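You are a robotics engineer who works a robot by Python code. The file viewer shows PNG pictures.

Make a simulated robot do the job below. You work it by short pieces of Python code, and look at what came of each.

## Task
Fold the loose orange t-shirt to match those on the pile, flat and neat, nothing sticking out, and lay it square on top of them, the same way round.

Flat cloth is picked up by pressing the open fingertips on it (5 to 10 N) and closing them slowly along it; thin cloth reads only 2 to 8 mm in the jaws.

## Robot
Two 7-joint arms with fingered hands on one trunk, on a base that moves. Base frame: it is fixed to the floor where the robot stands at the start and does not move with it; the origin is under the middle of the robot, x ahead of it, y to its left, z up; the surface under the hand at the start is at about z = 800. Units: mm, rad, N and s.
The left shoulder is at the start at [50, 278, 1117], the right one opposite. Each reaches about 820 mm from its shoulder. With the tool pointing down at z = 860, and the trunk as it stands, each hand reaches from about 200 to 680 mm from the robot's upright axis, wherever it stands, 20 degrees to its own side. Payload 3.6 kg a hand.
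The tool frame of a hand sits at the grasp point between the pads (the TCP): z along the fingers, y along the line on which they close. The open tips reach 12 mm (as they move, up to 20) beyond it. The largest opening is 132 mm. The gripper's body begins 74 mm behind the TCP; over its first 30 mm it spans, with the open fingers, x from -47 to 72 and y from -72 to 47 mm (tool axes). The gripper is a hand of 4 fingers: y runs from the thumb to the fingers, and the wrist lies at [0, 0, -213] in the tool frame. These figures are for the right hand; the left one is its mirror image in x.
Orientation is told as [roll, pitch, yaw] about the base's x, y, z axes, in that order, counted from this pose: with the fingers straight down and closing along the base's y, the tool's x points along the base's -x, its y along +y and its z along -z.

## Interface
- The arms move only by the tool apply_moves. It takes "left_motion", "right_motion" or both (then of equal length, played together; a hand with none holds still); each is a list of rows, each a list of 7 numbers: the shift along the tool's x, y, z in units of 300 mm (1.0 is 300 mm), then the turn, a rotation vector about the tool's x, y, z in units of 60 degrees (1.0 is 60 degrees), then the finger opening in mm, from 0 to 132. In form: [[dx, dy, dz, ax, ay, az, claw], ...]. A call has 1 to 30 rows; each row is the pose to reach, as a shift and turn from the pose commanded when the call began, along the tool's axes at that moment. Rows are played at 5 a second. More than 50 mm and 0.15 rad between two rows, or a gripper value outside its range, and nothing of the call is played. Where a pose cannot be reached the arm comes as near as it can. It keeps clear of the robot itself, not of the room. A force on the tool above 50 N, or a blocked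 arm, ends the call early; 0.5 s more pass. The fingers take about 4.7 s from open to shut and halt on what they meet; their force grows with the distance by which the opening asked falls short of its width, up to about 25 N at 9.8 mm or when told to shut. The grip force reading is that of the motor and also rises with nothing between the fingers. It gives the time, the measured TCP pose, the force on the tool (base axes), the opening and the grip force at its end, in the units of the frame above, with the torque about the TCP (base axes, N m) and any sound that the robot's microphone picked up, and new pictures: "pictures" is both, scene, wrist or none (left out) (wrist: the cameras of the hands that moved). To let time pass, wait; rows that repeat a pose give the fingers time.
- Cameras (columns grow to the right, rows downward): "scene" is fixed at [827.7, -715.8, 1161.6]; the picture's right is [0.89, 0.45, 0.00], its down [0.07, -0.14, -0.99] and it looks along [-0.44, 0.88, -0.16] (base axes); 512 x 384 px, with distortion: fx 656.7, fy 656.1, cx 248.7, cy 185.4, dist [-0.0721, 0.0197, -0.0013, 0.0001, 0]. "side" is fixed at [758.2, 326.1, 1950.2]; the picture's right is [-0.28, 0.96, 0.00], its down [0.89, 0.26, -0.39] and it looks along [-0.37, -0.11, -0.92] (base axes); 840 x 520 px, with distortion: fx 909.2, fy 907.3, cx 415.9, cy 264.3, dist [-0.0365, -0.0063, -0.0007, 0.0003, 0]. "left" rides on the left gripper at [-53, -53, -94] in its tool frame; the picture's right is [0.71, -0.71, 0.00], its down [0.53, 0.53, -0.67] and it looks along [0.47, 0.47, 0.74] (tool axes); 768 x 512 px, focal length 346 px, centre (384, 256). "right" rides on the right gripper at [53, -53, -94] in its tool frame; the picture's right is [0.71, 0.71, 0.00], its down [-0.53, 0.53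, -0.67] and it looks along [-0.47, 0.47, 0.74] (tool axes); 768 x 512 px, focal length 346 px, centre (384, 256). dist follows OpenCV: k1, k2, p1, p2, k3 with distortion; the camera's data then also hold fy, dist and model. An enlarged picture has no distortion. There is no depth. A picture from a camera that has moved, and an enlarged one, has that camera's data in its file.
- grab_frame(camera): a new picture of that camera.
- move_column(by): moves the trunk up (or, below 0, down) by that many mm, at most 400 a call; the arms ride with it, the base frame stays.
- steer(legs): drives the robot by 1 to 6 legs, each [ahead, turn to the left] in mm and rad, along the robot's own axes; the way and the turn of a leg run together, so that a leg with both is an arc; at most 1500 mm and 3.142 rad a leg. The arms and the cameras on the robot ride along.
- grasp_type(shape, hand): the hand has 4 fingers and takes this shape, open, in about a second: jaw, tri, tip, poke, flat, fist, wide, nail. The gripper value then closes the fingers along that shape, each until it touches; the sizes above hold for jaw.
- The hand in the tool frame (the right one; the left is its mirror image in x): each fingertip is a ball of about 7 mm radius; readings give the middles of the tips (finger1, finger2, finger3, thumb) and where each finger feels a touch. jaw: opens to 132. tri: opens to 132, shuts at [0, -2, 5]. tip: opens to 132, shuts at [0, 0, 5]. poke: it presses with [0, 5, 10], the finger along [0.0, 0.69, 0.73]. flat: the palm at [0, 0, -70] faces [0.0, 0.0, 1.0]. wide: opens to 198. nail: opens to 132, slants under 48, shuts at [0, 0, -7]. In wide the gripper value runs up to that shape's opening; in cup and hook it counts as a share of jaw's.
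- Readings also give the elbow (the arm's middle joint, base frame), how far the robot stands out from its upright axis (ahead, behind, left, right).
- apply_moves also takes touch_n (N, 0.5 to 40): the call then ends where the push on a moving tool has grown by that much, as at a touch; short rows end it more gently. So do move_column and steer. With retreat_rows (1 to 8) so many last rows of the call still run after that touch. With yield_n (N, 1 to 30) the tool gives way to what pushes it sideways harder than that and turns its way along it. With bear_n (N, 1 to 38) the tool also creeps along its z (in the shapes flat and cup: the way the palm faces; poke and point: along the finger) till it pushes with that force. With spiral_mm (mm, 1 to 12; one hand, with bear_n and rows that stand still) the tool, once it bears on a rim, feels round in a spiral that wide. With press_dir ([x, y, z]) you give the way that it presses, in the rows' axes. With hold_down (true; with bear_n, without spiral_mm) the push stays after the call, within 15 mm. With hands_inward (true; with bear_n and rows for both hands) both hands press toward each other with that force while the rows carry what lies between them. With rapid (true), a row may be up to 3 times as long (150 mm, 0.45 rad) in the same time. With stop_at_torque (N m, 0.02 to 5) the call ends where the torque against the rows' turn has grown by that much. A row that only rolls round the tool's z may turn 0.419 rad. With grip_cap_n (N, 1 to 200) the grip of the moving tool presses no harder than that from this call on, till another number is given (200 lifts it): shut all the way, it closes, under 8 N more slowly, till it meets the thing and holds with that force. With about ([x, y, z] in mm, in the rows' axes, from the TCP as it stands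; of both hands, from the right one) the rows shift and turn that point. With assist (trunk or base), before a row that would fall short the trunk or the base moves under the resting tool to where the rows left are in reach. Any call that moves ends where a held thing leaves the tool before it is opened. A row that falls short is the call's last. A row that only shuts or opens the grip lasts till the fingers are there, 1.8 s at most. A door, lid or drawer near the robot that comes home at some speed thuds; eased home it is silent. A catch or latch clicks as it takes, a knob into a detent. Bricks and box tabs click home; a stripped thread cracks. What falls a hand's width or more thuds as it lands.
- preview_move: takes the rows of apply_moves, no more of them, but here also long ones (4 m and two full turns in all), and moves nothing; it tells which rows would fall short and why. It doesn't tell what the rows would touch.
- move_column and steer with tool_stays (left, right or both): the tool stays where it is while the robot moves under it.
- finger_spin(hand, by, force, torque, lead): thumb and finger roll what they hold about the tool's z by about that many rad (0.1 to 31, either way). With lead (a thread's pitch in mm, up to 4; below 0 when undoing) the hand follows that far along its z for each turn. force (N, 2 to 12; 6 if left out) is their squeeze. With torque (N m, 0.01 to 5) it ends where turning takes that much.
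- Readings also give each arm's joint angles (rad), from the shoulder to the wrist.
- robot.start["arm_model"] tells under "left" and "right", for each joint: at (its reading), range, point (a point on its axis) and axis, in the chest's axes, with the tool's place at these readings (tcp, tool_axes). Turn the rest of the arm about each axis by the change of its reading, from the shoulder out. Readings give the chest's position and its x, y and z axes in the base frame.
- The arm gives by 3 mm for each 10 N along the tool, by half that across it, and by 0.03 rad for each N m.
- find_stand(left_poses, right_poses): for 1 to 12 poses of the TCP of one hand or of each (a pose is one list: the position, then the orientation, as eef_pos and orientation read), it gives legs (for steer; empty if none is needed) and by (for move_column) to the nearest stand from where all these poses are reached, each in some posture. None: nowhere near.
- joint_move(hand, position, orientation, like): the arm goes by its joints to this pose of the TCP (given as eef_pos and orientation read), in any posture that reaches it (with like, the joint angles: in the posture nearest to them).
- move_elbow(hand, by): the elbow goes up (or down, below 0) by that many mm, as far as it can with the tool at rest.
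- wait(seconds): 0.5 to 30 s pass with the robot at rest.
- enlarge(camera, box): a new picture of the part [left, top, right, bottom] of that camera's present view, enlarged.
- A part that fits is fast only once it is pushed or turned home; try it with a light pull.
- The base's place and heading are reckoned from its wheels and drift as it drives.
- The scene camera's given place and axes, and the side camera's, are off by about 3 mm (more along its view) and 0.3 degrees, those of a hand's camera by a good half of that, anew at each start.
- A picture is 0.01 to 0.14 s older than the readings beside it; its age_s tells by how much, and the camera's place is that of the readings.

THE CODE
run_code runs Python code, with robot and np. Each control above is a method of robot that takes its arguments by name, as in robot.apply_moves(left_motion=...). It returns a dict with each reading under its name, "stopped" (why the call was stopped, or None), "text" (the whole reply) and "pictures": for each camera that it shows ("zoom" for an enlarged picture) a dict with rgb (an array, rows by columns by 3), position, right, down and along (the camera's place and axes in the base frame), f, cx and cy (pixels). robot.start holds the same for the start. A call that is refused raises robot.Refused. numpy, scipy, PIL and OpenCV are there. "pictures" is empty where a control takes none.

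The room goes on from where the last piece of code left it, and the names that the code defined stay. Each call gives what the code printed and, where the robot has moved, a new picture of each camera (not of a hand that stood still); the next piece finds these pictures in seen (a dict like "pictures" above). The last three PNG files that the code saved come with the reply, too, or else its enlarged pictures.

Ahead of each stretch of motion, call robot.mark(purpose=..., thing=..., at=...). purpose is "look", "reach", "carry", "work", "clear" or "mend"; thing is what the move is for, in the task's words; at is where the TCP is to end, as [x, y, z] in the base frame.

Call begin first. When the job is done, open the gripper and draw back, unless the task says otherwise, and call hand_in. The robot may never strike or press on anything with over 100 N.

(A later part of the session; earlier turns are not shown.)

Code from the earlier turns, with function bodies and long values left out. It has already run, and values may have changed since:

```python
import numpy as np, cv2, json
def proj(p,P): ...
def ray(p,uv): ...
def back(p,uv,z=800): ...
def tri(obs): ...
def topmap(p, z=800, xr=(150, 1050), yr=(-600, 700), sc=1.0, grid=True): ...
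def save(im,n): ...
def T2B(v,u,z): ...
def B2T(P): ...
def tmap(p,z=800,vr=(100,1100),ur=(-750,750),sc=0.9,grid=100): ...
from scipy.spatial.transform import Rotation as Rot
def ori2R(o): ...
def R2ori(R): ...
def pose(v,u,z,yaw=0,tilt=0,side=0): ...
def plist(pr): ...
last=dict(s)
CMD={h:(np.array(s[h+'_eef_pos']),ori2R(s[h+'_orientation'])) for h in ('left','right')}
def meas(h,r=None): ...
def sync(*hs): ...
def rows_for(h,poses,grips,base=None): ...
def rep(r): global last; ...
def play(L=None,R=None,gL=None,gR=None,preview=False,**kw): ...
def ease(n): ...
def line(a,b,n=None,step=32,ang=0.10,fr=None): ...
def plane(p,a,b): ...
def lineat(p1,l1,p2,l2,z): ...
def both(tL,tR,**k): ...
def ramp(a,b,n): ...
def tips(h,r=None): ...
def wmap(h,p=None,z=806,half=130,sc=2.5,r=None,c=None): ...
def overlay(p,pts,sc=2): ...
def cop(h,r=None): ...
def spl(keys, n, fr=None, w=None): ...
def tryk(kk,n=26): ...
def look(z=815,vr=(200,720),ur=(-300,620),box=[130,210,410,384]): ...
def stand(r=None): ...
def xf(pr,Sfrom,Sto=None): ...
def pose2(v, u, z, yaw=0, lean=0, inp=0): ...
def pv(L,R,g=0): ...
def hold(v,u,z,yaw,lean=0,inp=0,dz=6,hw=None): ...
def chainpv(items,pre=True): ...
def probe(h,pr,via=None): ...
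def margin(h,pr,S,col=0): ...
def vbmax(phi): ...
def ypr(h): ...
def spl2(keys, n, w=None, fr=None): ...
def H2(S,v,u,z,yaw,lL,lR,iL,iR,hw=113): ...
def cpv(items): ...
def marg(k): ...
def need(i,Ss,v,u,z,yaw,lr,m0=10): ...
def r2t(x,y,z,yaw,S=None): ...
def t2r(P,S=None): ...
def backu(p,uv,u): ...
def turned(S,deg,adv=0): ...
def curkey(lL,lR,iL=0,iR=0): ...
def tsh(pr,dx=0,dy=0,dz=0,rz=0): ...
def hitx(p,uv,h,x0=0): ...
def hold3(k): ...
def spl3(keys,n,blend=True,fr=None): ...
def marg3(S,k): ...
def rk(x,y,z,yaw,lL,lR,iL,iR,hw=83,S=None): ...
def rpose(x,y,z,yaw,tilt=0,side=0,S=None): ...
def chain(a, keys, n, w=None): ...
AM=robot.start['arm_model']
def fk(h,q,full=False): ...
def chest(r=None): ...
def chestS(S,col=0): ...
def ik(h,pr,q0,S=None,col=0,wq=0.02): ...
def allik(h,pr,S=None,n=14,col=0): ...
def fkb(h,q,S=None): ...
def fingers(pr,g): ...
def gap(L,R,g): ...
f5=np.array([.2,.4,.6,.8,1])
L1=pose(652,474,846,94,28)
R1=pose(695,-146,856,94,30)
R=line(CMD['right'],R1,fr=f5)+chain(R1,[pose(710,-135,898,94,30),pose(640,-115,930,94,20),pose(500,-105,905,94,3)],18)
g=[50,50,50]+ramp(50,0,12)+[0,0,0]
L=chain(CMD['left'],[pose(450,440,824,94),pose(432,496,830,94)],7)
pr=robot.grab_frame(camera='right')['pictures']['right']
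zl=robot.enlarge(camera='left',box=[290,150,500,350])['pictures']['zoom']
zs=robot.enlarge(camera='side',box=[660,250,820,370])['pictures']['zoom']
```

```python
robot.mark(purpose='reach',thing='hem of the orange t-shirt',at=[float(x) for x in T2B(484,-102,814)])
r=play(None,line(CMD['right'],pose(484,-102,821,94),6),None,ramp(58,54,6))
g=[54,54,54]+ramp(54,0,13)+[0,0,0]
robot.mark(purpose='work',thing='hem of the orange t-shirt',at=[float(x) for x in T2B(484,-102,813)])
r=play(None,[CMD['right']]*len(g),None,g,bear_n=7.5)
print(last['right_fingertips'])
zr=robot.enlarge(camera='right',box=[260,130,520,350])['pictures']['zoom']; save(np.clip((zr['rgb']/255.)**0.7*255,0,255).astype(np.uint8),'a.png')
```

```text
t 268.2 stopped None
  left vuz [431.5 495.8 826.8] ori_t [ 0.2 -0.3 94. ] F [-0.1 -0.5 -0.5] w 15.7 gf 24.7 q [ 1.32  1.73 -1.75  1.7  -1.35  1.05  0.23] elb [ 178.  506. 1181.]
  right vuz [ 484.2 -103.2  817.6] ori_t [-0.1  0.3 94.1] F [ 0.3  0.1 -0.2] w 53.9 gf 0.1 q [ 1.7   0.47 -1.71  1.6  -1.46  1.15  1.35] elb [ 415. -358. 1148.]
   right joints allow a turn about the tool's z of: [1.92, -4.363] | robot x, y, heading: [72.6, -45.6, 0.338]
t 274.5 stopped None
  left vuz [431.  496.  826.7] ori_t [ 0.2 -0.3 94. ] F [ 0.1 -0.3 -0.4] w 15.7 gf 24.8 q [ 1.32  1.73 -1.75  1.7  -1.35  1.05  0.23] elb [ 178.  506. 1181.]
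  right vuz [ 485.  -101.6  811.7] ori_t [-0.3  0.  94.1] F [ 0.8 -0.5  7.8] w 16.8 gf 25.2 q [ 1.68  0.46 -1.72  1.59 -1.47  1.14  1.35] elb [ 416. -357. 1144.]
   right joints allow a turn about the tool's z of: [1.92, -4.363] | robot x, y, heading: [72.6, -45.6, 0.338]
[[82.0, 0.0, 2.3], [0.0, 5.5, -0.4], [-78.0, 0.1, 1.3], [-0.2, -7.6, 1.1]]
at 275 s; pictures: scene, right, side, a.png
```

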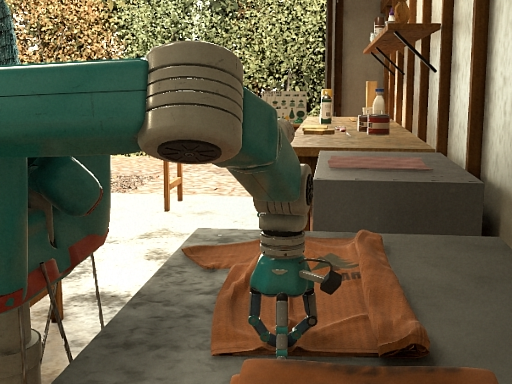

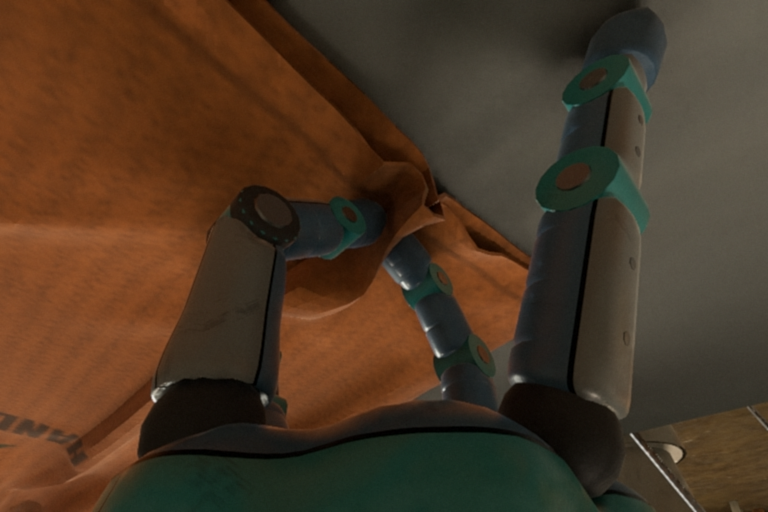

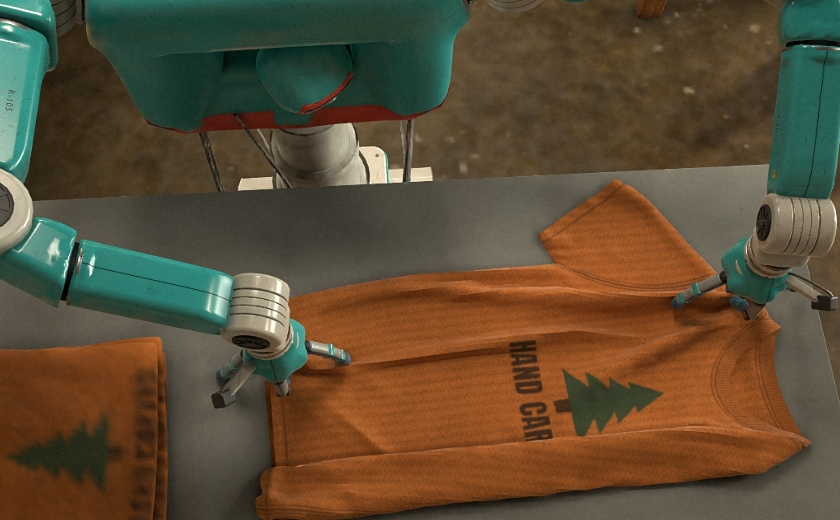

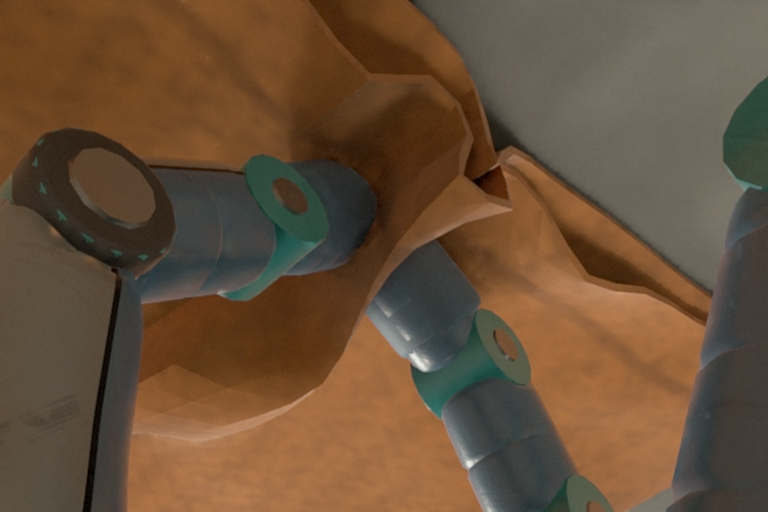

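```python
tL=pose(295,330,1345,90,33); tR=pose(300,-280,1350,90,33)
L=chain(CMD['left'],[pose(432,498,900,93,4),pose(385,480,1110,92,22),pose(320,420,1295,90,32),tL],28)
R=chain(CMD['right'],[pose(480,-104,895,93,4),pose(415,-126,1112,92,22),pose(333,-188,1300,90,32),tR],28)
print([int(np.linalg.norm(a[0]-b[0])) for a,b in zip(L,R)])
if pv(L,R,0):
    robot.mark(purpose='carry',thing='orange t-shirt',at=[float(x) for x in tL[0]])
    r=play(L,R,0,0); print(last['left_fingertips'],last['right_fingertips'])
```

```text
[601, 601, 602, 603, 604, 604, 605, 605, 605, 605, 605, 605, 605, 606, 606, 606, 606, 606, 605, 605, 606, 606, 607, 608, 608, 609, 609, 610]
every row is in reach
t 281.4 stopped None
  left vuz [ 296.7  327.2 1341.3] ori_t [-32.5  -0.1  89.9] F [ 0.6  0.4 -1.2] w 14.8 gf 24.8 q [ 0.83  2.34  0.23  1.72 -0.78  1.82  0.49] elb [  19.  438. 1310.]
  right vuz [ 301.6 -279.5 1347.7] ori_t [-32.4   0.2  89.9] F [-0.1  1.1 -1. ] w 16.2 gf 25.4 q [ 2.61  1.28 -1.12  1.86 -0.92  2.    1.35] elb [ 192. -523. 1374.]
   left joints allow a turn about the tool's z of: [3.665, -2.618] | right joints allow a turn about the tool's z of: [1.745, -4.363] | robot x, y, heading: [72.6, -45.6, 0.338]
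[[-81.9, 0.2, 1.0], [-0.1, 5.6, 1.2], [76.1, -0.4, 3.3], [0.8, -7.9, 1.8]] [[83.0, 0.3, 1.0], [0.0, 5.5, -0.4], [-76.6, 0.7, 3.9], [-0.2, -7.8, 1.6]]
at 281 s; pictures: scene, right, left, side
```

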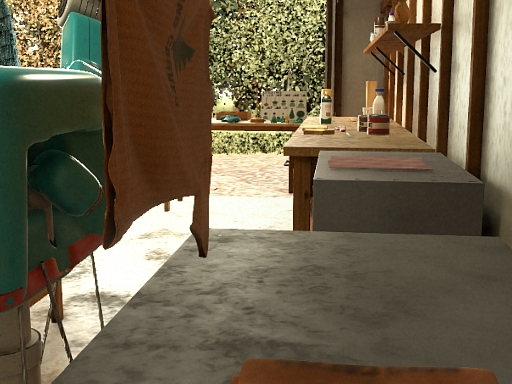

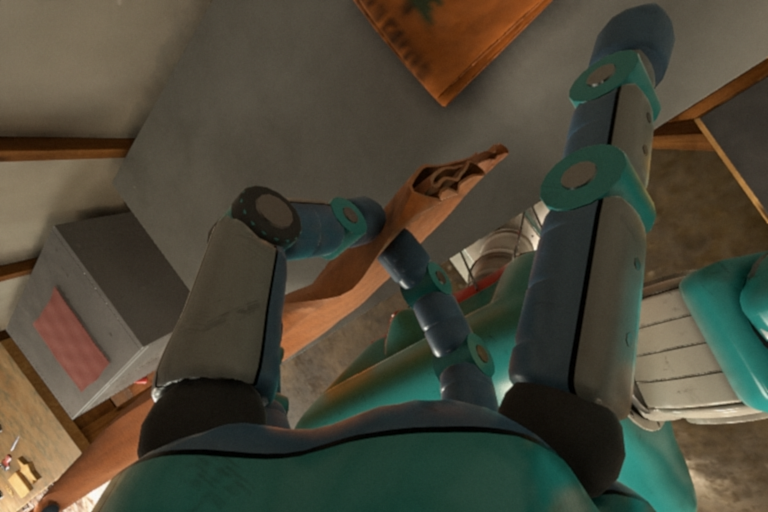

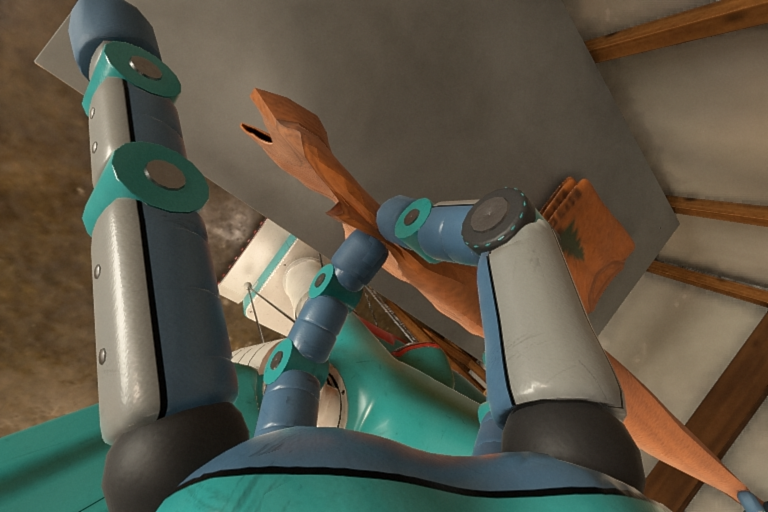

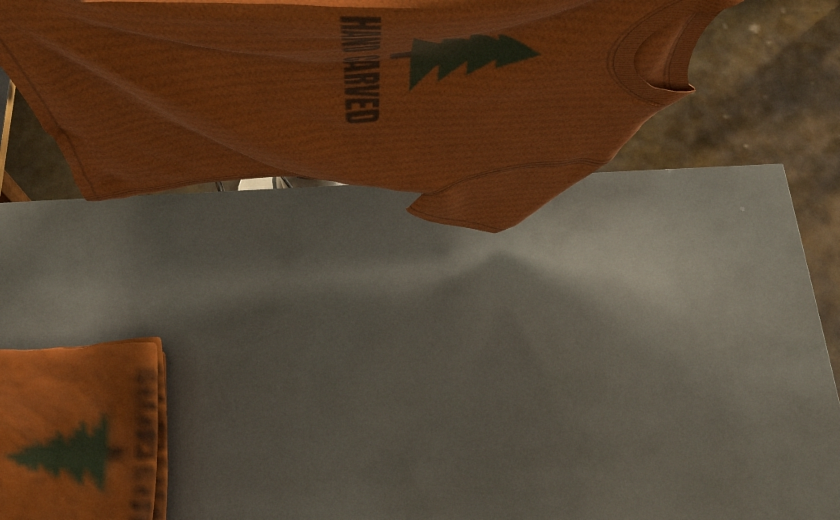

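```python
z1=robot.enlarge(camera='scene',box=[20,0,320,270])['pictures']['zoom']; im=np.clip((z1['rgb']/255.)**0.6*255,0,255).astype(np.uint8); save(cv2.resize(im,None,fx=2,fy=2,interpolation=cv2.INTER_CUBIC),'z.png')
def sim(S,legs):
    c=np.array(S[:2])+44*np.array([np.cos(np.radians(S[2])),np.sin(np.radians(S[2]))]); h=S[2]; out=[]
    for d,a in legs:
        for i in range(20):
            h+=a/40; c=c+d/20*np.array([np.cos(np.radians(h)),np.sin(np.radians(h))]); h+=a/40
            o=c-44*np.array([np.cos(np.radians(h)),np.sin(np.radians(h))]); out.append((o[0],o[1],h))
    out=np.array(out); corners=np.array([[r2t(x,y,0,0,s)[:2] for x,y in ((255,-217),(-250,-217))] for s in out])
    print('end',out[-1].round(0),'min corner u',corners[...,1].min(0).round(0),'min v',corners[...,0].min().round(0),'rod margin',round(min(vbmax(-abs(s[2]))-s[0] for s in out)))
    return out[-1]
sim(stand(),[[-130,24],[-130,-24],[130,-22],[126,22]])
```

```text
end [  50. -169.   -0.] min corner u [-426. -411.] min v -450.0 rod margin 18
at 282 s; pictures: z.png
```

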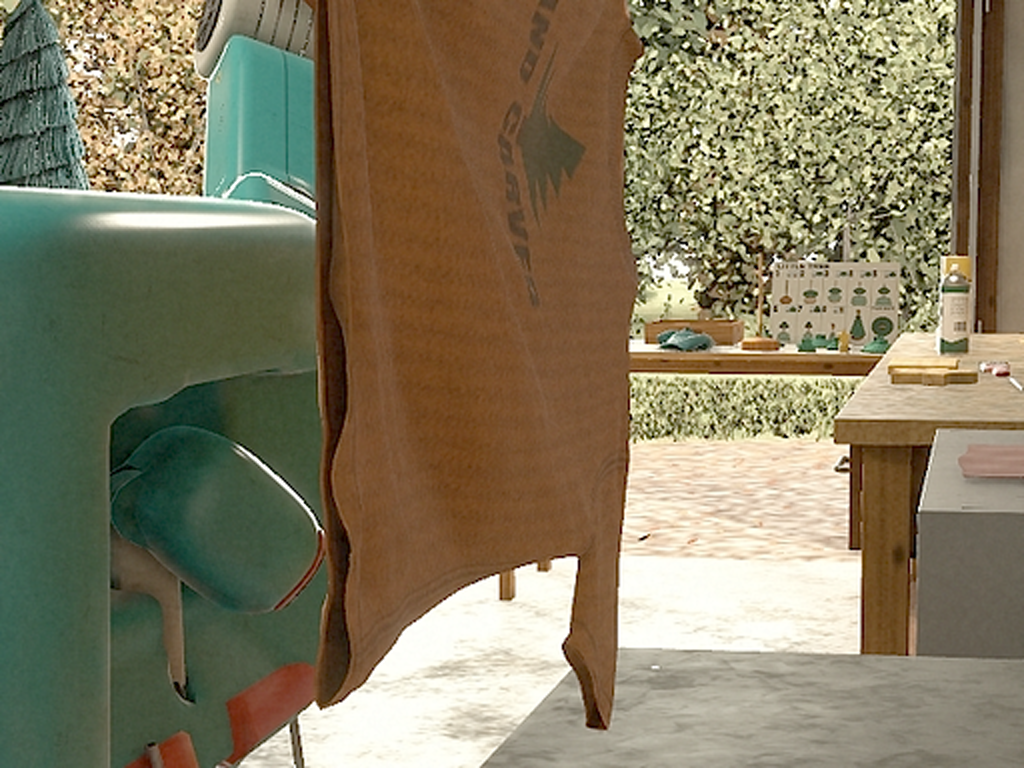

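```python
robot.mark(purpose='carry',thing='orange t-shirt',at=[float(x) for x in T2B(297,225,1341)])
r=robot.steer(legs=[[d,float(np.radians(a))] for d,a in [[-130,24],[-130,-24],[130,-22],[126,22]]]); rep(r); sync(); print(stand())
pr=robot.grab_frame(camera='right')['pictures']['right']; pl=robot.grab_frame(camera='left')['pictures']['left']
zr=robot.enlarge(camera='right',box=[260,0,640,200])['pictures']['zoom']
a=tmap(zr,z=850,vr=(380,800),ur=(-660,-180),sc=1.5,grid=50)
uv=proj(pl,T2B(595,-420,845))[0] if proj(pl,T2B(595,-420,845)).ndim>1 else proj(pl,T2B(595,-420,845))
zl=robot.enlarge(camera='left',box=[int(uv[0]-90),int(uv[1]-90),int(uv[0]+90),int(uv[1]+90)])['pictures']['zoom']
b=tmap(zl,z=845,vr=(380,800),ur=(-660,-180),sc=1.5,grid=50)
save(np.hstack([a,b]),'a.png')
psn=robot.grab_frame(camera='side')['pictures']['side']; save(tmap(psn,z=848,vr=(380,800),ur=(-660,-180),sc=1.5,grid=50),'b.png')
```

```text
t 288.3 stopped None
  left vuz [ 290.4  225.4 1341.1] ori_t [-32.5  -0.4  90.6] F [ 0.7  0.4 -0.3] w 14.8 gf 25.0 q [ 0.83  2.34  0.23  1.72 -0.78  1.82  0.48] elb [  11.  332. 1310.]
  right vuz [ 304.3 -381.1 1347.2] ori_t [-32.8   0.2  90.7] F [-0.3  1.  -1.3] w 16.2 gf 24.7 q [ 2.61  1.28 -1.12  1.87 -0.92  1.99  1.35] elb [ 199. -627. 1374.]
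   robot x, y, heading: [108.5, -145.3, 0.35]
[  53.77446514 -173.18385288    0.55352283]
at 290 s; pictures: scene, right, left, side, a.png, b.png
```

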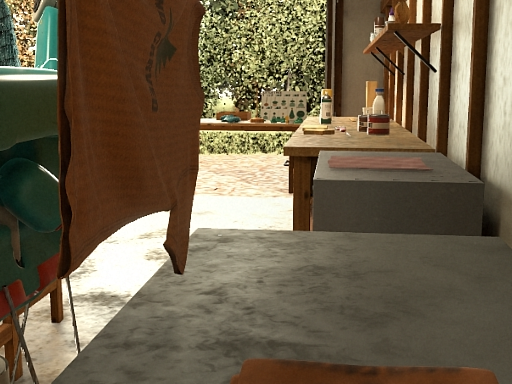

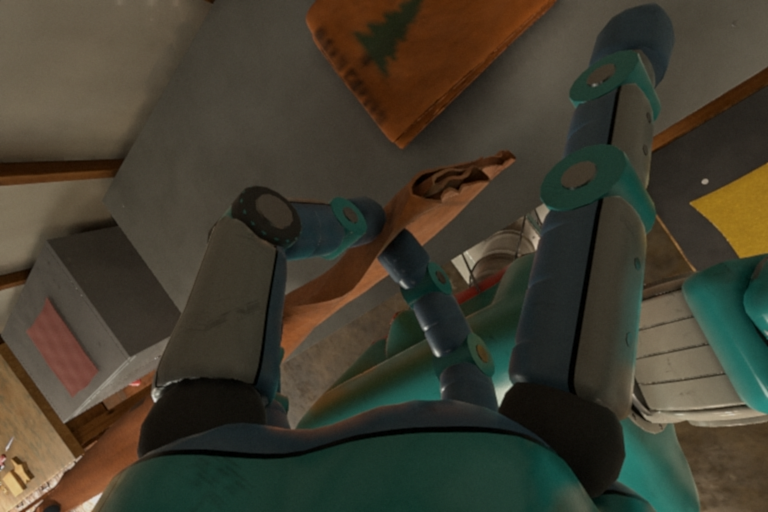

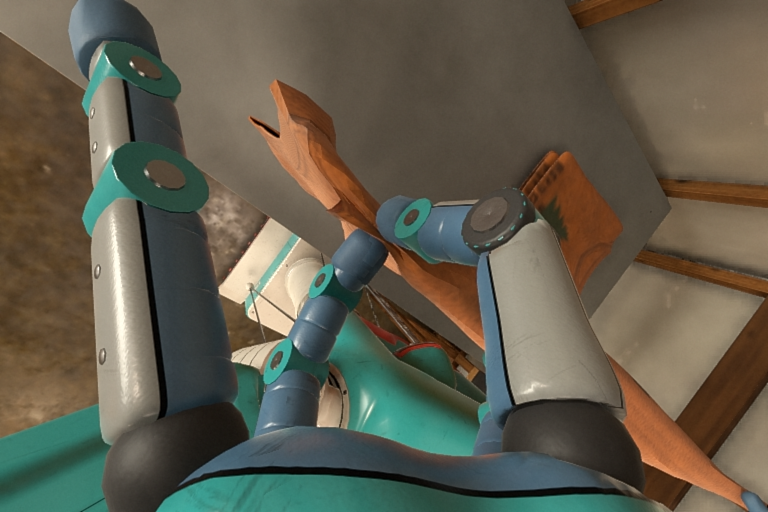

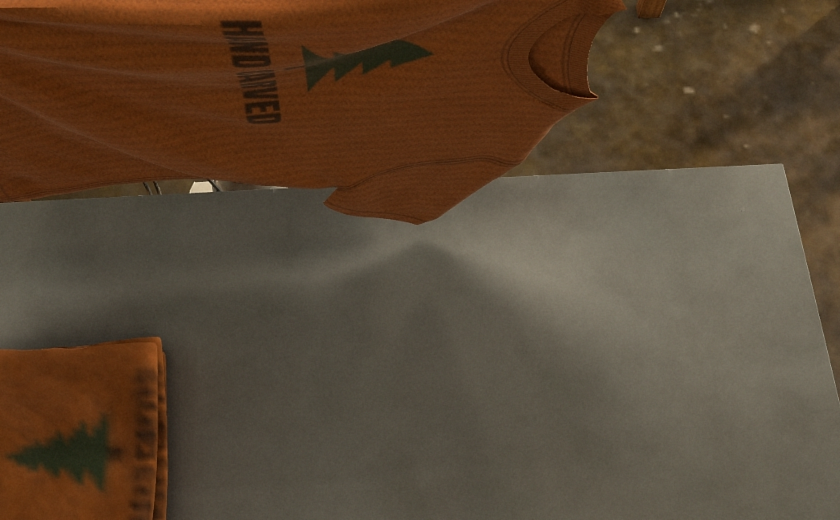

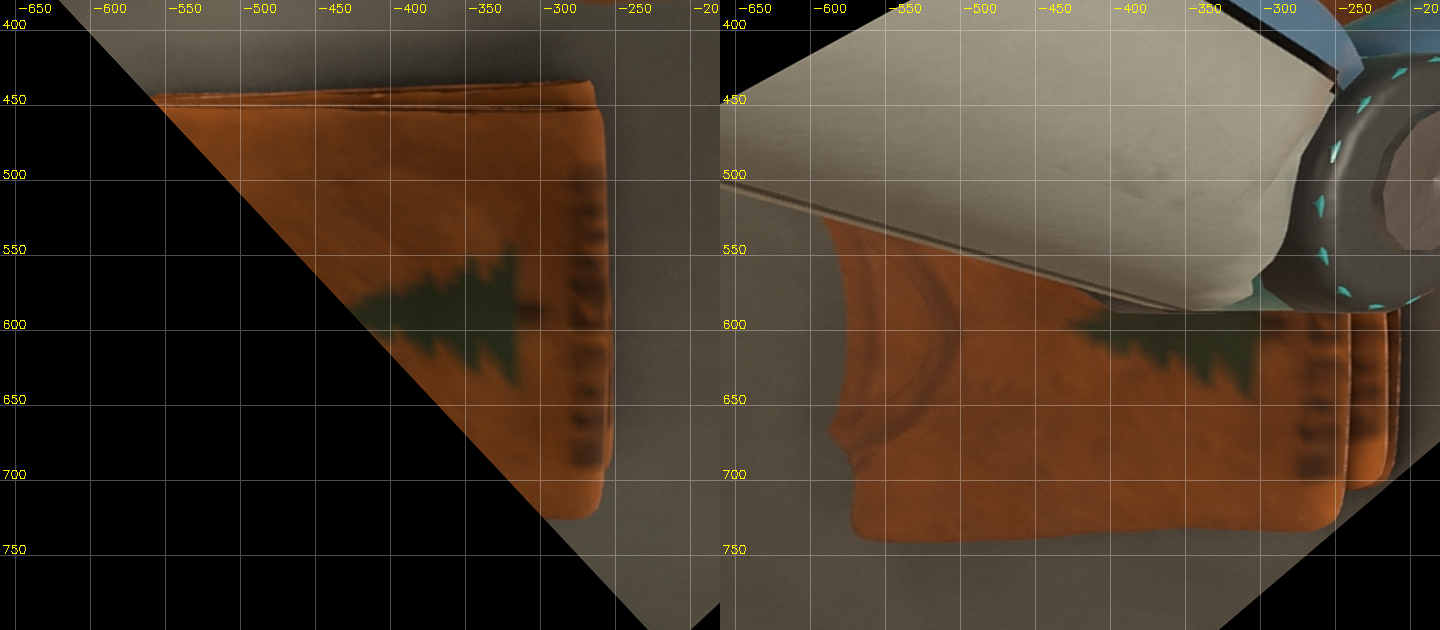

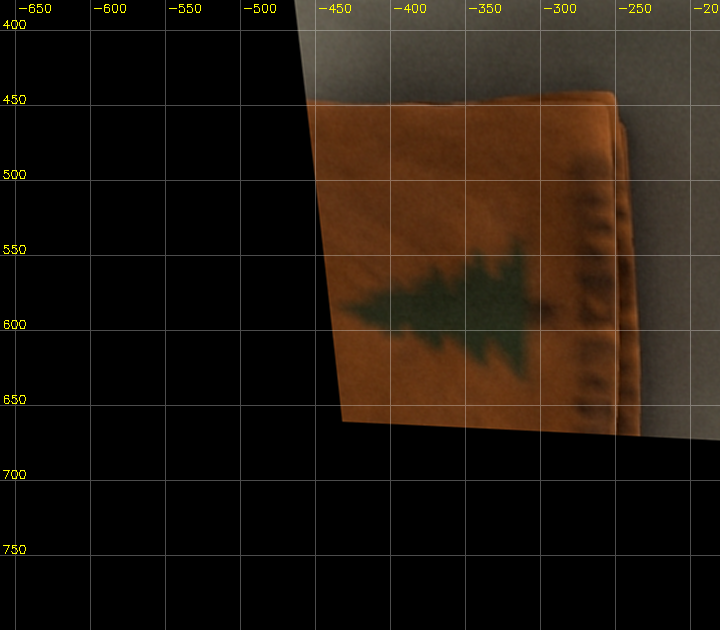

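```python
kL=[(270,130,1345,38),(250,58,1322,42),(278,56,1252,38),(360,56,1170,33),(445,56,1091,28),(545,56,995,22),(640,56,902,14),(722,56,822,7)]
kR=[(275,-478,1350,38),(252,-551,1328,42),(276,-551,1258,38),(352,-551,1174,33),(445,-551,1102,28),(545,-551,1031,22),(640,-551,952,17),(717,-551,877,13)]
w=[100,80,76,115,115,138,133,115]
L=chain(CMD['left'],[pose(v,u,z,90,t) for v,u,z,t in kL],30,w); R=chain(CMD['right'],[pose(v,u,z,90,t) for v,u,z,t in kR],30,w)
print(max(np.linalg.norm(L[i+1][0]-L[i][0]) for i in range(29)))
pv(L,R,0)
```

```text
37.05882870949335
left hand would fall short: row 20, 21, 22, 23, 24, 25, 26, 27, 28, 29, 30 (row 20: joint 1, 2 at its end (1 is at the shoulder); short by 24.0 mm and 0.017 rad; another posture of the arm reaches the last pose; with assist the robot looks for a place from which the rows are in reach)
right hand would fall short: row 6, 7, 8, 9 (row 6: joint 1, 6 at its end (1 is at the shoulder); short by 28.0 mm and 0.017 rad; another posture of the arm reaches the last pose; with assist the robot looks for a place from which the rows are in reach)
at 291 s; pictures: scene, side
```

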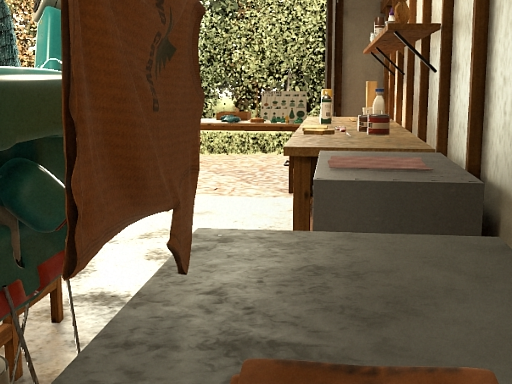

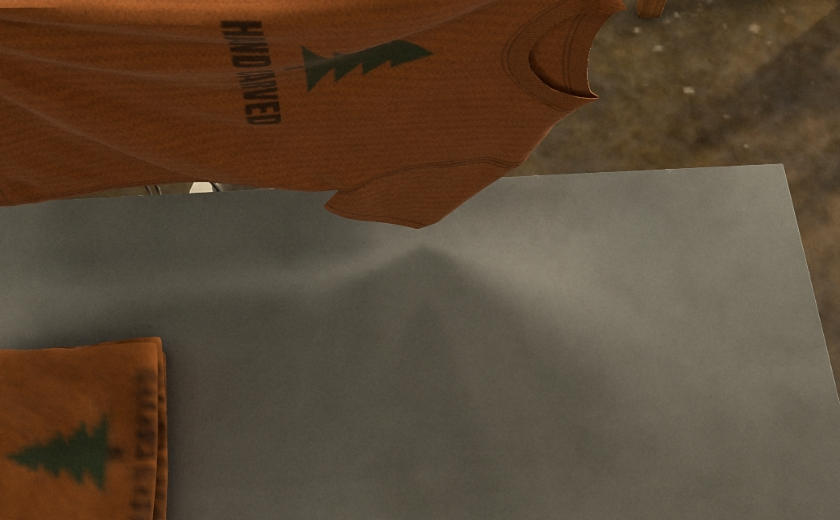

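```python
print('left now'); allik('left',CMD['left'],n=16)
print('left row5'); allik('left',L[5],n=12)
print('left row19'); allik('left',L[19],n=12)
print('right row7'); allik('right',R[7],n=12)
def mk(h,k,w=w,n=30): return chain(CMD[h],[pose(v,u,z,90,t) for v,u,z,t in k],n,w)
for t0,v0 in ((30,265),(24,270),(50,262),(60,255)):
    k=[(v0+15,130,1345,(t0+33)/2),(v0,58,1322,t0),(v0+22,56,1252,t0-2),(360,56,1170,min(t0-4,40)),(445,56,1091,min(t0-6,30)),(545,56,995,18),(640,56,902,12),(722,56,822,7)]
    k2=[(v0+15,-478,1350,(t0+33)/2),(v0,-551,1328,t0),(v0+20,-551,1258,t0-2),(352,-551,1174,min(t0-4,40)),(445,-551,1102,min(t0-6,30)),(545,-551,1031,18),(640,-551,952,15),(717,-551,877,13)]
    print(t0,v0); pv(mk('left',k),mk('right',k2),0)
```

```text
left now
   [ 0.8   2.29  0.31  1.72  2.33 -1.87 -2.6 ] [-23. 516.] 1304
   [ 0.79  2.29  0.32  1.72  2.33 -1.87 -2.6 ] [-21. 517.] 1303
   [ 2.81  0.03  1.44  1.84 -2.24 -1.91  1.66] [148. 133.] 1399
   [ 0.84  2.35  0.22  1.72 -0.78  1.83  0.49] [-35. 508.] 1309
   [ 0.84  2.35  0.22  1.72 -0.77  1.82  0.49] [-36. 508.] 1309
   [ 0.84  2.34  0.23  1.72 -0.78  1.83  0.5 ] [-35. 508.] 1309
   [ 0.84  2.35  0.23  1.72 -0.78  1.83  0.5 ] [-35. 508.] 1309
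   [ 2.82  0.03  1.45  1.84  0.9   1.9  -1.47] [145. 132.] 1400
   [ 2.83  0.03  1.46  1.84  0.9   1.89 -1.47] [142. 132.] 1401
left row5
   [ 0.42  2.35  0.99  1.89  2.39 -1.77 -2.14] [ -3. 491.] 1335
   [ 0.39  2.34  1.03  1.88  2.38 -1.78 -2.13] [  1. 492.] 1334
   [ 0.39  2.34  1.04  1.88  2.38 -1.79 -2.13] [  2. 492.] 1334
   [ 2.78  1.53 -1.19  2.04 -0.88  1.98  1.28] [ 86. 507.] 1342
   [ 0.49  2.37  0.91  1.89 -0.73  1.75  0.98] [-12. 488.] 1335
   [ 0.48  2.36  0.92  1.89 -0.73  1.75  0.98] [-11. 488.] 1335
left row19
   [ 1.79  1.2  -1.5   2.04  1.51 -1.29 -1.9 ] [267. 478.] 1229
   [ 1.7   1.2  -1.38  2.04  1.48 -1.36 -1.91] [271. 482.] 1212
   [ 1.69  1.2  -1.37  2.04  1.48 -1.36 -1.91] [271. 482.] 1211
   [ 1.5   1.15 -1.11  2.03  1.41 -1.52 -1.93] [281. 485.] 1169
   [ 1.87  1.21 -1.6   2.04 -1.61  1.23  1.24] [263. 474.] 1244
   [ 1.71  1.2  -1.4   2.04 -1.66  1.35  1.23] [270. 481.] 1215
   [ 1.64  1.19 -1.3   2.04 -1.68  1.4   1.23] [274. 484.] 1200
right row7
   [ 1.33  2.26  0.01  1.99  2.34 -1.83 -2.45] [ -53. -536.] 1261
   [ 1.26  2.1   0.2   1.98  2.28 -1.96 -2.33] [  -9. -552.] 1256
   [ 2.83 -0.02  1.26  2.07 -2.24 -1.92  1.48] [ 135. -114.] 1393
   [ 1.33  2.32 -0.03  1.99 -0.78  1.79  0.65] [ -66. -529.] 1263
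   [ 1.33  2.31 -0.02  1.99 -0.78  1.79  0.65] [ -66. -529.] 1263
   [ 2.84 -0.03  1.28  2.07  0.9   1.91 -1.65] [ 131. -113.] 1394
30 265
left hand would fall short: row 19, 20, 21, 22, 23, 24, 25, 26, 27, 28, 29, 30 (row 19: joint 1, 2 at its end (1 is at the shoulder); short by 4.0 mm and 0.0 rad; another posture of the arm reaches the last pose; with assist the robot looks for a place from which the rows are in reach)
right hand would fall short: row 5, 6, 7, 8, 9 (row 5: joint 1, 6 at its end (1 is at the shoulder); short by 9.0 mm and 0.0 rad; another posture of the arm reaches the last pose; with assist the robot looks for a place from which the rows are in reach)
24 270
left hand would fall short: row 19, 20, 21, 22, 23, 24, 25, 26, 27, 28, 29, 30 (row 19: joint 1, 2 at its end (1 is at the shoulder); short by 15.0 mm and 0.0 rad; another posture of the arm reaches the last pose; with assist the robot looks for a place from which the rows are in reach)
right hand would fall short: row 5, 6, 7, 8, 9, 10 (row 5: joint 1, 6 at its end (1 is at the shoulder); short by 12.0 mm and 0.017 rad; another posture of the arm reaches the last pose; with assist the robot looks for a place from which the rows are in reach)
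50 262
left hand would fall short: row 20, 21, 22, 23, 24, 25, 26, 27, 28, 29, 30 (row 20: joint 1, 2 at its end (1 is at the shoulder); short by 36.0 mm and 0.052 rad; another posture of the arm reaches the last pose; with assist the robot looks for a place from which the rows are in reach)
right hand would fall short: row 7 (row 7: joint 1, 6 at its end (1 is at the shoulder); short by 22.0 mm and 0.035 rad; another posture of the arm reaches the last pose; with assist the robot looks for a place from which the rows are in reach)
60 255
left hand would fall short: row 20, 21, 22, 23, 24, 25, 26, 27, 28, 29, 30 (row 20: joint 1, 2 at its end (1 is at the shoulder); short by 35.0 mm and 0.052 rad; another posture of the arm reaches the last pose; with assist the robot looks for a place from which the rows are in reach)
at 291 s; pictures: scene, side
```

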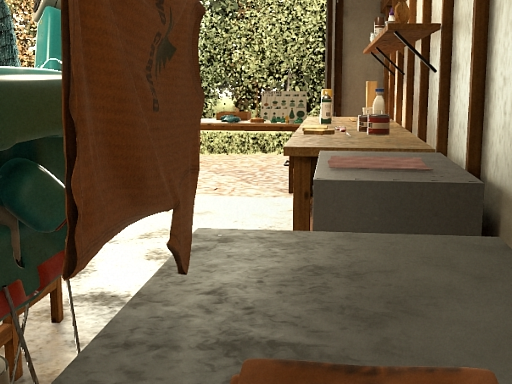

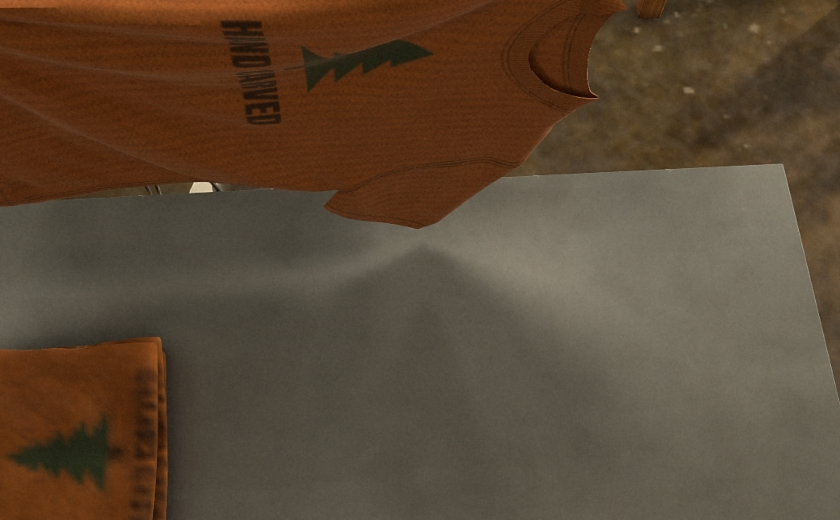

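```python
def selfmotion(h,pr,q0,col=0,S=None):
    c,A=chestS(stand() if S is None else S,col); Pt=A.T@(pr[0]-c); Rt=A.T@pr[1]; rg=np.array(AM[h]['range'])
    def err(q):
        P,R_=fk(h,q); return np.r_[(P-Pt)/300,Rot.from_matrix(R_@Rt.T).as_rotvec()]
    def jac(q): 
        e=err(q); return np.array([(err(q+1e-5*np.eye(7)[i])-e)/1e-5 for i in range(7)]).T
    def fix(q):
        for i in range(6): q=q-np.linalg.pinv(jac(q))@err(q)
        return q
    q,_,_=ik(h,pr,q0,S,col); q=fix(q); out=[]
    for sg in (1,-1):
        qq=q.copy(); nprev=None; tr=[]
        for i in range(40):
            nn=np.linalg.svd(jac(qq))[2][-1]
            if nprev is None: nn=nn*np.sign(nn[0])*sg
            elif nn@nprev<0: nn=-nn
            nprev=nn; qq=qq+0.15*nn; qq=qq-np.linalg.pinv(jac(qq))@err(qq)
            if (qq<rg[:,0]).any() or (qq>rg[:,1]).any(): break
            tr.append(qq.copy())
        out.append(tr)
    tr=out[1][::-1]+[q]+out[0]
    for qq in tr[::max(1,len(tr)//5)]+[tr[-1]]:
        el=c+A@fk(h,qq,True)[2][3]; print('   ',qq.round(2),B2T(el).round(0))
qL=np.array(last['left_joint angles'])
for pr_,col in ((CMD['left'],0),(pose(290,225,1341,90,55),0),(pose(400,225,1341,90,40),0),(pose(400,56,1341,90,40),0),(CMD['left'],200),(pose(360,56,1170,90,33),0)):
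    print(B2T(pr_[0]).round(0),col); selfmotion('left',pr_,qL,col)
```

```text
[ 290.  225. 1341.] 0
    [ 0.57  2.17  0.66  1.71 -0.9   1.98  0.64] [  61.  359. 1293.]
    [ 0.65  2.2   0.54  1.71 -0.88  1.95  0.62] [  51.  355. 1295.]
    [ 0.73  2.24  0.43  1.72 -0.85  1.92  0.58] [  41.  351. 1299.]
    [ 0.79  2.28  0.33  1.72 -0.82  1.87  0.54] [  28.  344. 1303.]
    [ 0.84  2.34  0.23  1.72 -0.78  1.83  0.5 ] [  14.  335. 1309.]
    [ 0.86  2.41  0.14  1.73 -0.73  1.77  0.44] [-1.000e+00  3.230e+02  1.315e+03]
    [ 0.88  2.49  0.05  1.73 -0.68  1.72  0.38] [ -16.  309. 1322.]
    [ 0.88  2.49  0.05  1.73 -0.68  1.72  0.38] [ -16.  309. 1322.]
[ 290.  225. 1341.] 0
    [ 1.35  2.55 -0.28  2.03 -0.78  1.36  0.41] [ -72.  321. 1264.]
    [ 1.49  2.3  -0.22  2.04 -0.95  1.58  0.6 ] [ -14.  367. 1246.]
    [ 1.72  2.07 -0.28  2.06 -1.07  1.78  0.73] [  48.  391. 1236.]
    [ 2.05  2.   -0.55  2.08 -1.12  1.86  0.77] [  71.  396. 1234.]
    [ 2.37  1.98 -0.86  2.09 -1.14  1.89  0.79] [  78.  397. 1233.]
    [ 2.69  1.97 -1.18  2.1  -1.17  1.9   0.79] [  83.  398. 1233.]
    [ 2.9   1.97 -1.39  2.11 -1.18  1.91  0.8 ] [  85.  398. 1233.]
[ 400.  225. 1341.] 0
    [-1.05  2.2   2.3   1.63 -1.4   1.98  0.65] [ 166.  361. 1267.]
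    [-0.69  2.15  1.85  1.62 -1.3   1.87  0.62] [ 141.  361. 1279.]
    [-0.31  2.15  1.4   1.62 -1.2   1.79  0.59] [ 122.  358. 1290.]
    [ 0.06  2.18  0.96  1.63 -1.1   1.7   0.55] [ 100.  352. 1301.]
    [ 0.38  2.29  0.51  1.64 -0.96  1.57  0.48] [  69.  336. 1320.]
    [ 0.55  2.51  0.13  1.66 -0.73  1.38  0.31] [  28.  293. 1350.]
    [ 0.55  2.51  0.13  1.66 -0.73  1.38  0.31] [  28.  293. 1350.]
[ 400.   56. 1341.] 0
    [-0.77  2.54  2.08  1.68 -1.32  1.93  1.08] [ 217.  279. 1326.]
    [-0.61  2.51  1.86  1.68 -1.24  1.83  1.05] [ 193.  282. 1337.]
    [-0.45  2.49  1.64  1.68 -1.16  1.74  1.02] [ 171.  282. 1348.]
    [-0.29  2.5   1.42  1.68 -1.08  1.66  0.98] [ 149.  278. 1358.]
    [-0.12  2.52  1.21  1.68 -0.99  1.57  0.93] [ 127.  272. 1367.]
    [ 0.03  2.56  1.    1.68 -0.89  1.49  0.87] [ 104.  261. 1377.]
    [ 0.03  2.56  1.    1.68 -0.89  1.49  0.87] [ 104.  261. 1377.]
[ 290.  225. 1341.] 200
    [-1.07  1.56  2.    2.44 -1.11  1.6   0.78] [  -3.  405. 1384.]
    [-0.84  1.59  1.83  2.43 -1.12  1.68  0.82] [  17.  412. 1370.]
    [-0.61  1.6   1.66  2.43 -1.12  1.75  0.85] [  36.  417. 1357.]
    [-0.38  1.6   1.49  2.43 -1.11  1.82  0.89] [  56.  420. 1346.]
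    [-0.15  1.59  1.31  2.43 -1.11  1.9   0.92] [  76.  422. 1336.]
    [ 0.08  1.56  1.15  2.44 -1.1   1.98  0.97] [ 100.  422. 1325.]
    [ 0.08  1.56  1.15  2.44 -1.1   1.98  0.97] [ 100.  422. 1325.]
[ 360.   56. 1170.] 0
    [-1.11  2.36  2.16  2.3  -1.26  1.71  1.43] [ 214.  333. 1271.]
    [-0.83  2.31  1.85  2.29 -1.2   1.59  1.39] [ 185.  334. 1292.]
    [-0.53  2.3   1.54  2.29 -1.14  1.48  1.34] [ 160.  330. 1310.]
    [-0.24  2.32  1.23  2.29 -1.06  1.38  1.29] [ 133.  323. 1327.]
    [ 0.04  2.38  0.92  2.3  -0.98  1.26  1.21] [ 103.  309. 1344.]
    [ 0.28  2.5   0.64  2.31 -0.86  1.12  1.1 ] [  66.  284. 1363.]
    [ 0.35  2.55  0.55  2.32 -0.81  1.07  1.05] [  53.  272. 1369.]
at 291 s; pictures: none, as the robot has not moved
```

```python
def pvq(h,ps):
    t=robot.preview_move(**{h+'_motion':rows_for(h,ps,[0]*len(ps))})['text']
    return 'ok' if 'every row' in t else t.split('\n')[0][:150]
tailL=[(360,56,1170,36),(445,56,1091,28),(545,56,995,20),(640,56,902,13),(722,56,822,7)]
for head in ([(275,235,1325,55),(270,150,1315,62),(275,70,1280,55)],
             [(260,235,1325,60),(260,150,1310,70),(275,60,1260,60)],
             [(260,260,1315,50),(270,200,1280,50),(300,110,1230,42)],
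             [(250,230,1315,50),(260,200,1270,40),(300,130,1225,32)],
             [(250,300,1320,45),(280,280,1260,40),(320,180,1210,34)]):
    ps_=[pose(v,u,z,90,t) for v,u,z,t in head+tailL]
    print(head[0],pvq('left',chain(CMD['left'],ps_,30)))
tailR=[(352,-551,1174,36),(445,-551,1102,28),(545,-551,1031,22),(640,-551,952,17),(717,-551,877,13)]
for head in ([(290,-470,1345,45),(280,-551,1320,50),(290,-551,1250,45)],
             [(275,-470,1345,55),(265,-551,1320,62),(280,-551,1255,55)],
             [(295,-470,1345,35),(290,-551,1320,35),(300,-551,1245,35)]):
    ps_=[pose(v,u,z,90,t) for v,u,z,t in head+tailR]
    print(head[0],pvq('right',chain(CMD['right'],ps_,30)))
```

```text
(275, 235, 1325, 55) left hand would fall short: row 20, 21, 22, 23, 24, 25, 26, 27, 28, 29, 30 (row 20: joint 1, 2 at its end (1 is at the shoulder); short by 8.0 mm and 
(260, 235, 1325, 60) left hand would fall short: row 21, 22, 23, 24, 25, 26, 27, 28, 29, 30 (row 21: joint 1, 2 at its end (1 is at the shoulder); short by 28.0 mm and 0.0
(260, 260, 1315, 50) left hand would fall short: row 20, 21, 22, 23, 24, 25, 26, 27, 28, 29, 30 (row 20: joint 1, 2 at its end (1 is at the shoulder); short by 30.0 mm and
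(250, 230, 1315, 50) left hand would fall short: row 20, 21, 22, 23, 24, 25, 26, 27, 28, 29, 30 (row 20: joint 1, 2 at its end (1 is at the shoulder); short by 30.0 mm and
(250, 300, 1320, 45) ok
(290, -470, 1345, 45) ok
(275, -470, 1345, 55) ok
(295, -470, 1345, 35) right hand would fall short: row 7, 8 (row 7: joint 1, 6 at its end (1 is at the shoulder); short by 32.0 mm and 0.0 rad; another posture of the arm r
at 291 s; pictures: scene, side
```

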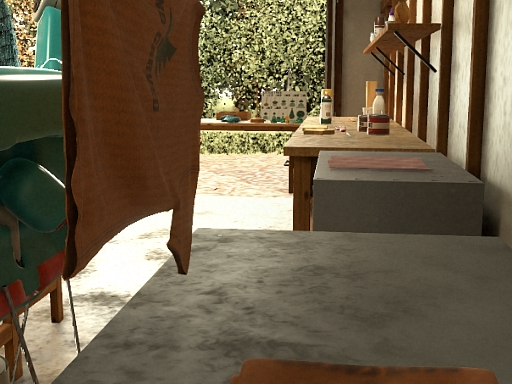

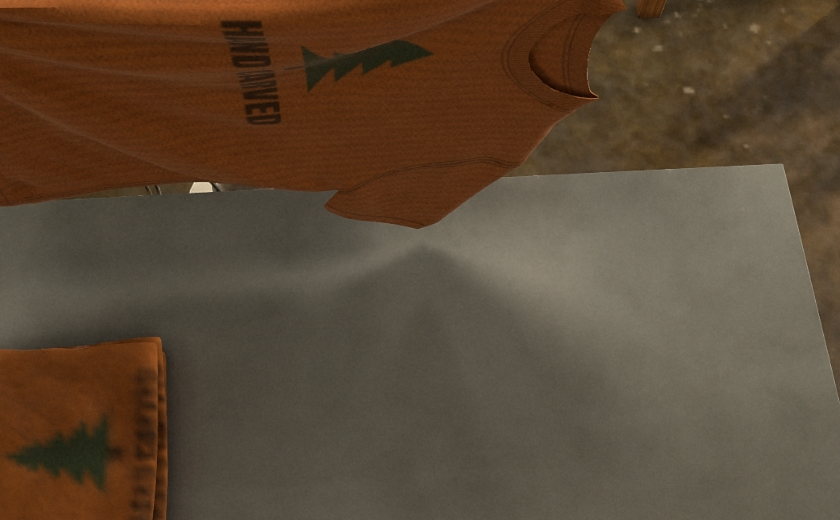

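```python
L,R=both(pose(280,225,1325,90,55),pose(288,-382,1330,90,50),step=30,ang=0.08)
if pv(L,R,0):
    robot.mark(purpose='carry',thing='orange t-shirt',at=[float(x) for x in L[-1][0]])
    r=play(L,R,0,0)
    selfmotion('left',CMD['left'],np.array(last['left_joint angles']))
    for head in ([(275,140,1320,57),(275,56,1310,57),(290,56,1245,50)],):
        print(pvq('left',chain(CMD['left'],[pose(v,u,z,90,t) for v,u,z,t in head+tailL],30)))
```

```text
every row is in reach
t 292.6 stopped None
  left vuz [ 280.9  224.9 1324.9] ori_t [-55.2  -0.1  90.1] F [ 1.3  0.9 -0.7] w 14.8 gf 24.3 q [ 1.65  2.29 -0.34  2.11 -0.96  1.6   0.62] elb [ -17.  372. 1231.]
  right vuz [ 287.8 -381.4 1329.6] ori_t [-50.1  -0.2  90.2] F [-0.2  0.8 -1.2] w 15.7 gf 25.6 q [ 2.67  1.37 -1.05  2.15 -1.04  1.89  1.49] elb [ 175. -648. 1365.]
   left joints allow a turn about the tool's z of: [3.665, -2.443] | right joints allow a turn about the tool's z of: [1.571, -4.538] | robot x, y, heading: [108.4, -145.2, 0.348]
    [ 1.49  2.51 -0.34  2.1  -0.82  1.41  0.47] [ -68.  336. 1244.]
    [ 1.69  2.27 -0.35  2.12 -0.97  1.63  0.64] [  -7.  378. 1228.]
    [ 1.98  2.11 -0.52  2.13 -1.06  1.79  0.75] [  41.  395. 1222.]
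    [ 2.31  2.05 -0.81  2.15 -1.1   1.86  0.79] [  63.  400. 1220.]
    [ 2.64  2.02 -1.11  2.16 -1.13  1.9   0.81] [  74.  401. 1220.]
    [ 2.96  2.01 -1.42  2.17 -1.16  1.93  0.82] [  83.  402. 1219.]
    [ 2.96  2.01 -1.42  2.17 -1.16  1.93  0.82] [  83.  402. 1219.]
left hand would fall short: row 20, 21, 22, 23, 24, 25, 26, 27, 28, 29, 30 (row 20: joint 1, 2 at its end (1 is at the shoulder); short by 34.0 mm and
at 293 s; pictures: scene, right, left, side
```

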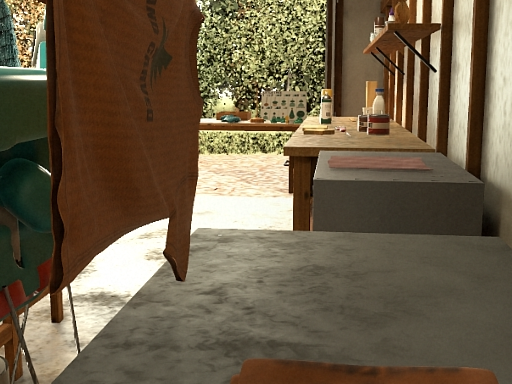

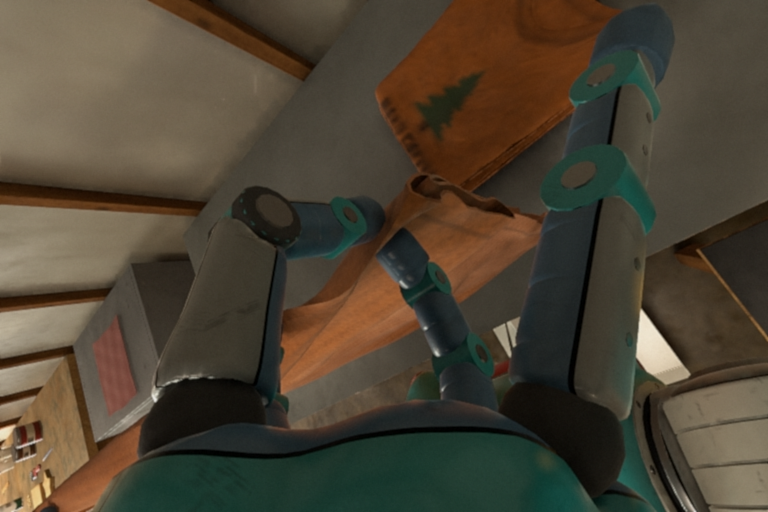

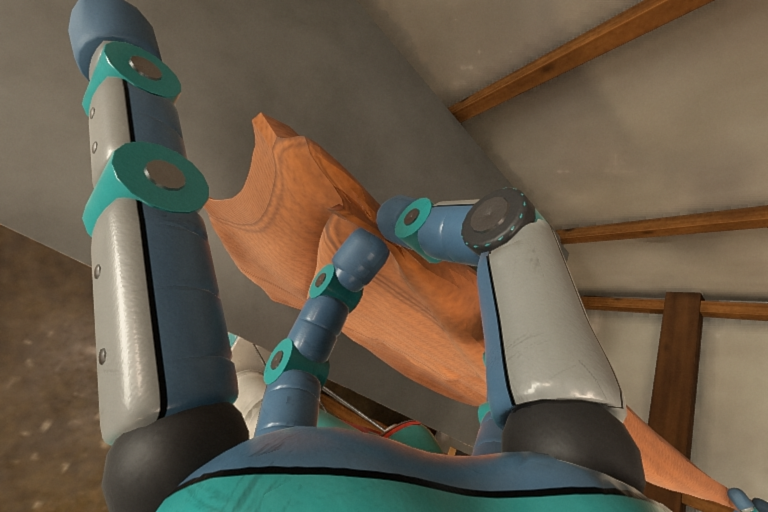

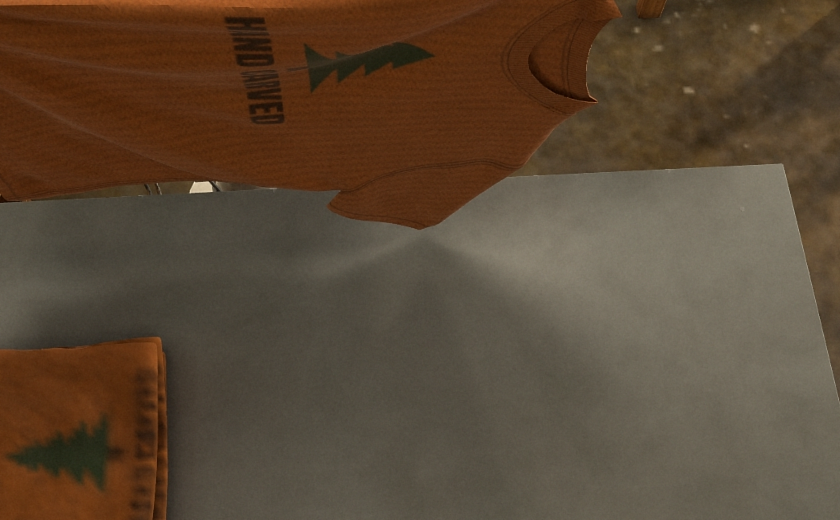

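```python
r=robot.move_elbow(hand='left',by=-30); rep(r); sync()
for head in ([(275,140,1324,57),(272,56,1318,57),(290,56,1245,50)],):
    print(pvq('left',chain(CMD['left'],[pose(v,u,z,90,t) for v,u,z,t in head+tailL],30)))
print(B2T(back(seen['side'],np.array([[425,229.]]),815)))
```

```text
t 294.3 stopped None
  left vuz [ 280.3  224.3 1324.9] ori_t [-55.2  -0.1  90. ] F [ 0.9  0.6 -0.1] w 14.8 gf 24.7 q [ 1.81  2.17 -0.41  2.12 -1.03  1.71  0.7 ] elb [  17.  387. 1225.]
  right vuz [ 288.  -381.5 1329.5] ori_t [-50.   -0.2  90.2] F [-0.3  0.7 -1.2] w 15.7 gf 25.5 q [ 2.67  1.37 -1.05  2.15 -1.04  1.89  1.49] elb [ 175. -648. 1365.]
   left hand out of reach, approached as far as the arm can: row 1 | robot x, y, heading: [108.4, -145.2, 0.348]
ok
[293.98338425  97.57479693 815.        ]
at 294 s; pictures: scene, side
```

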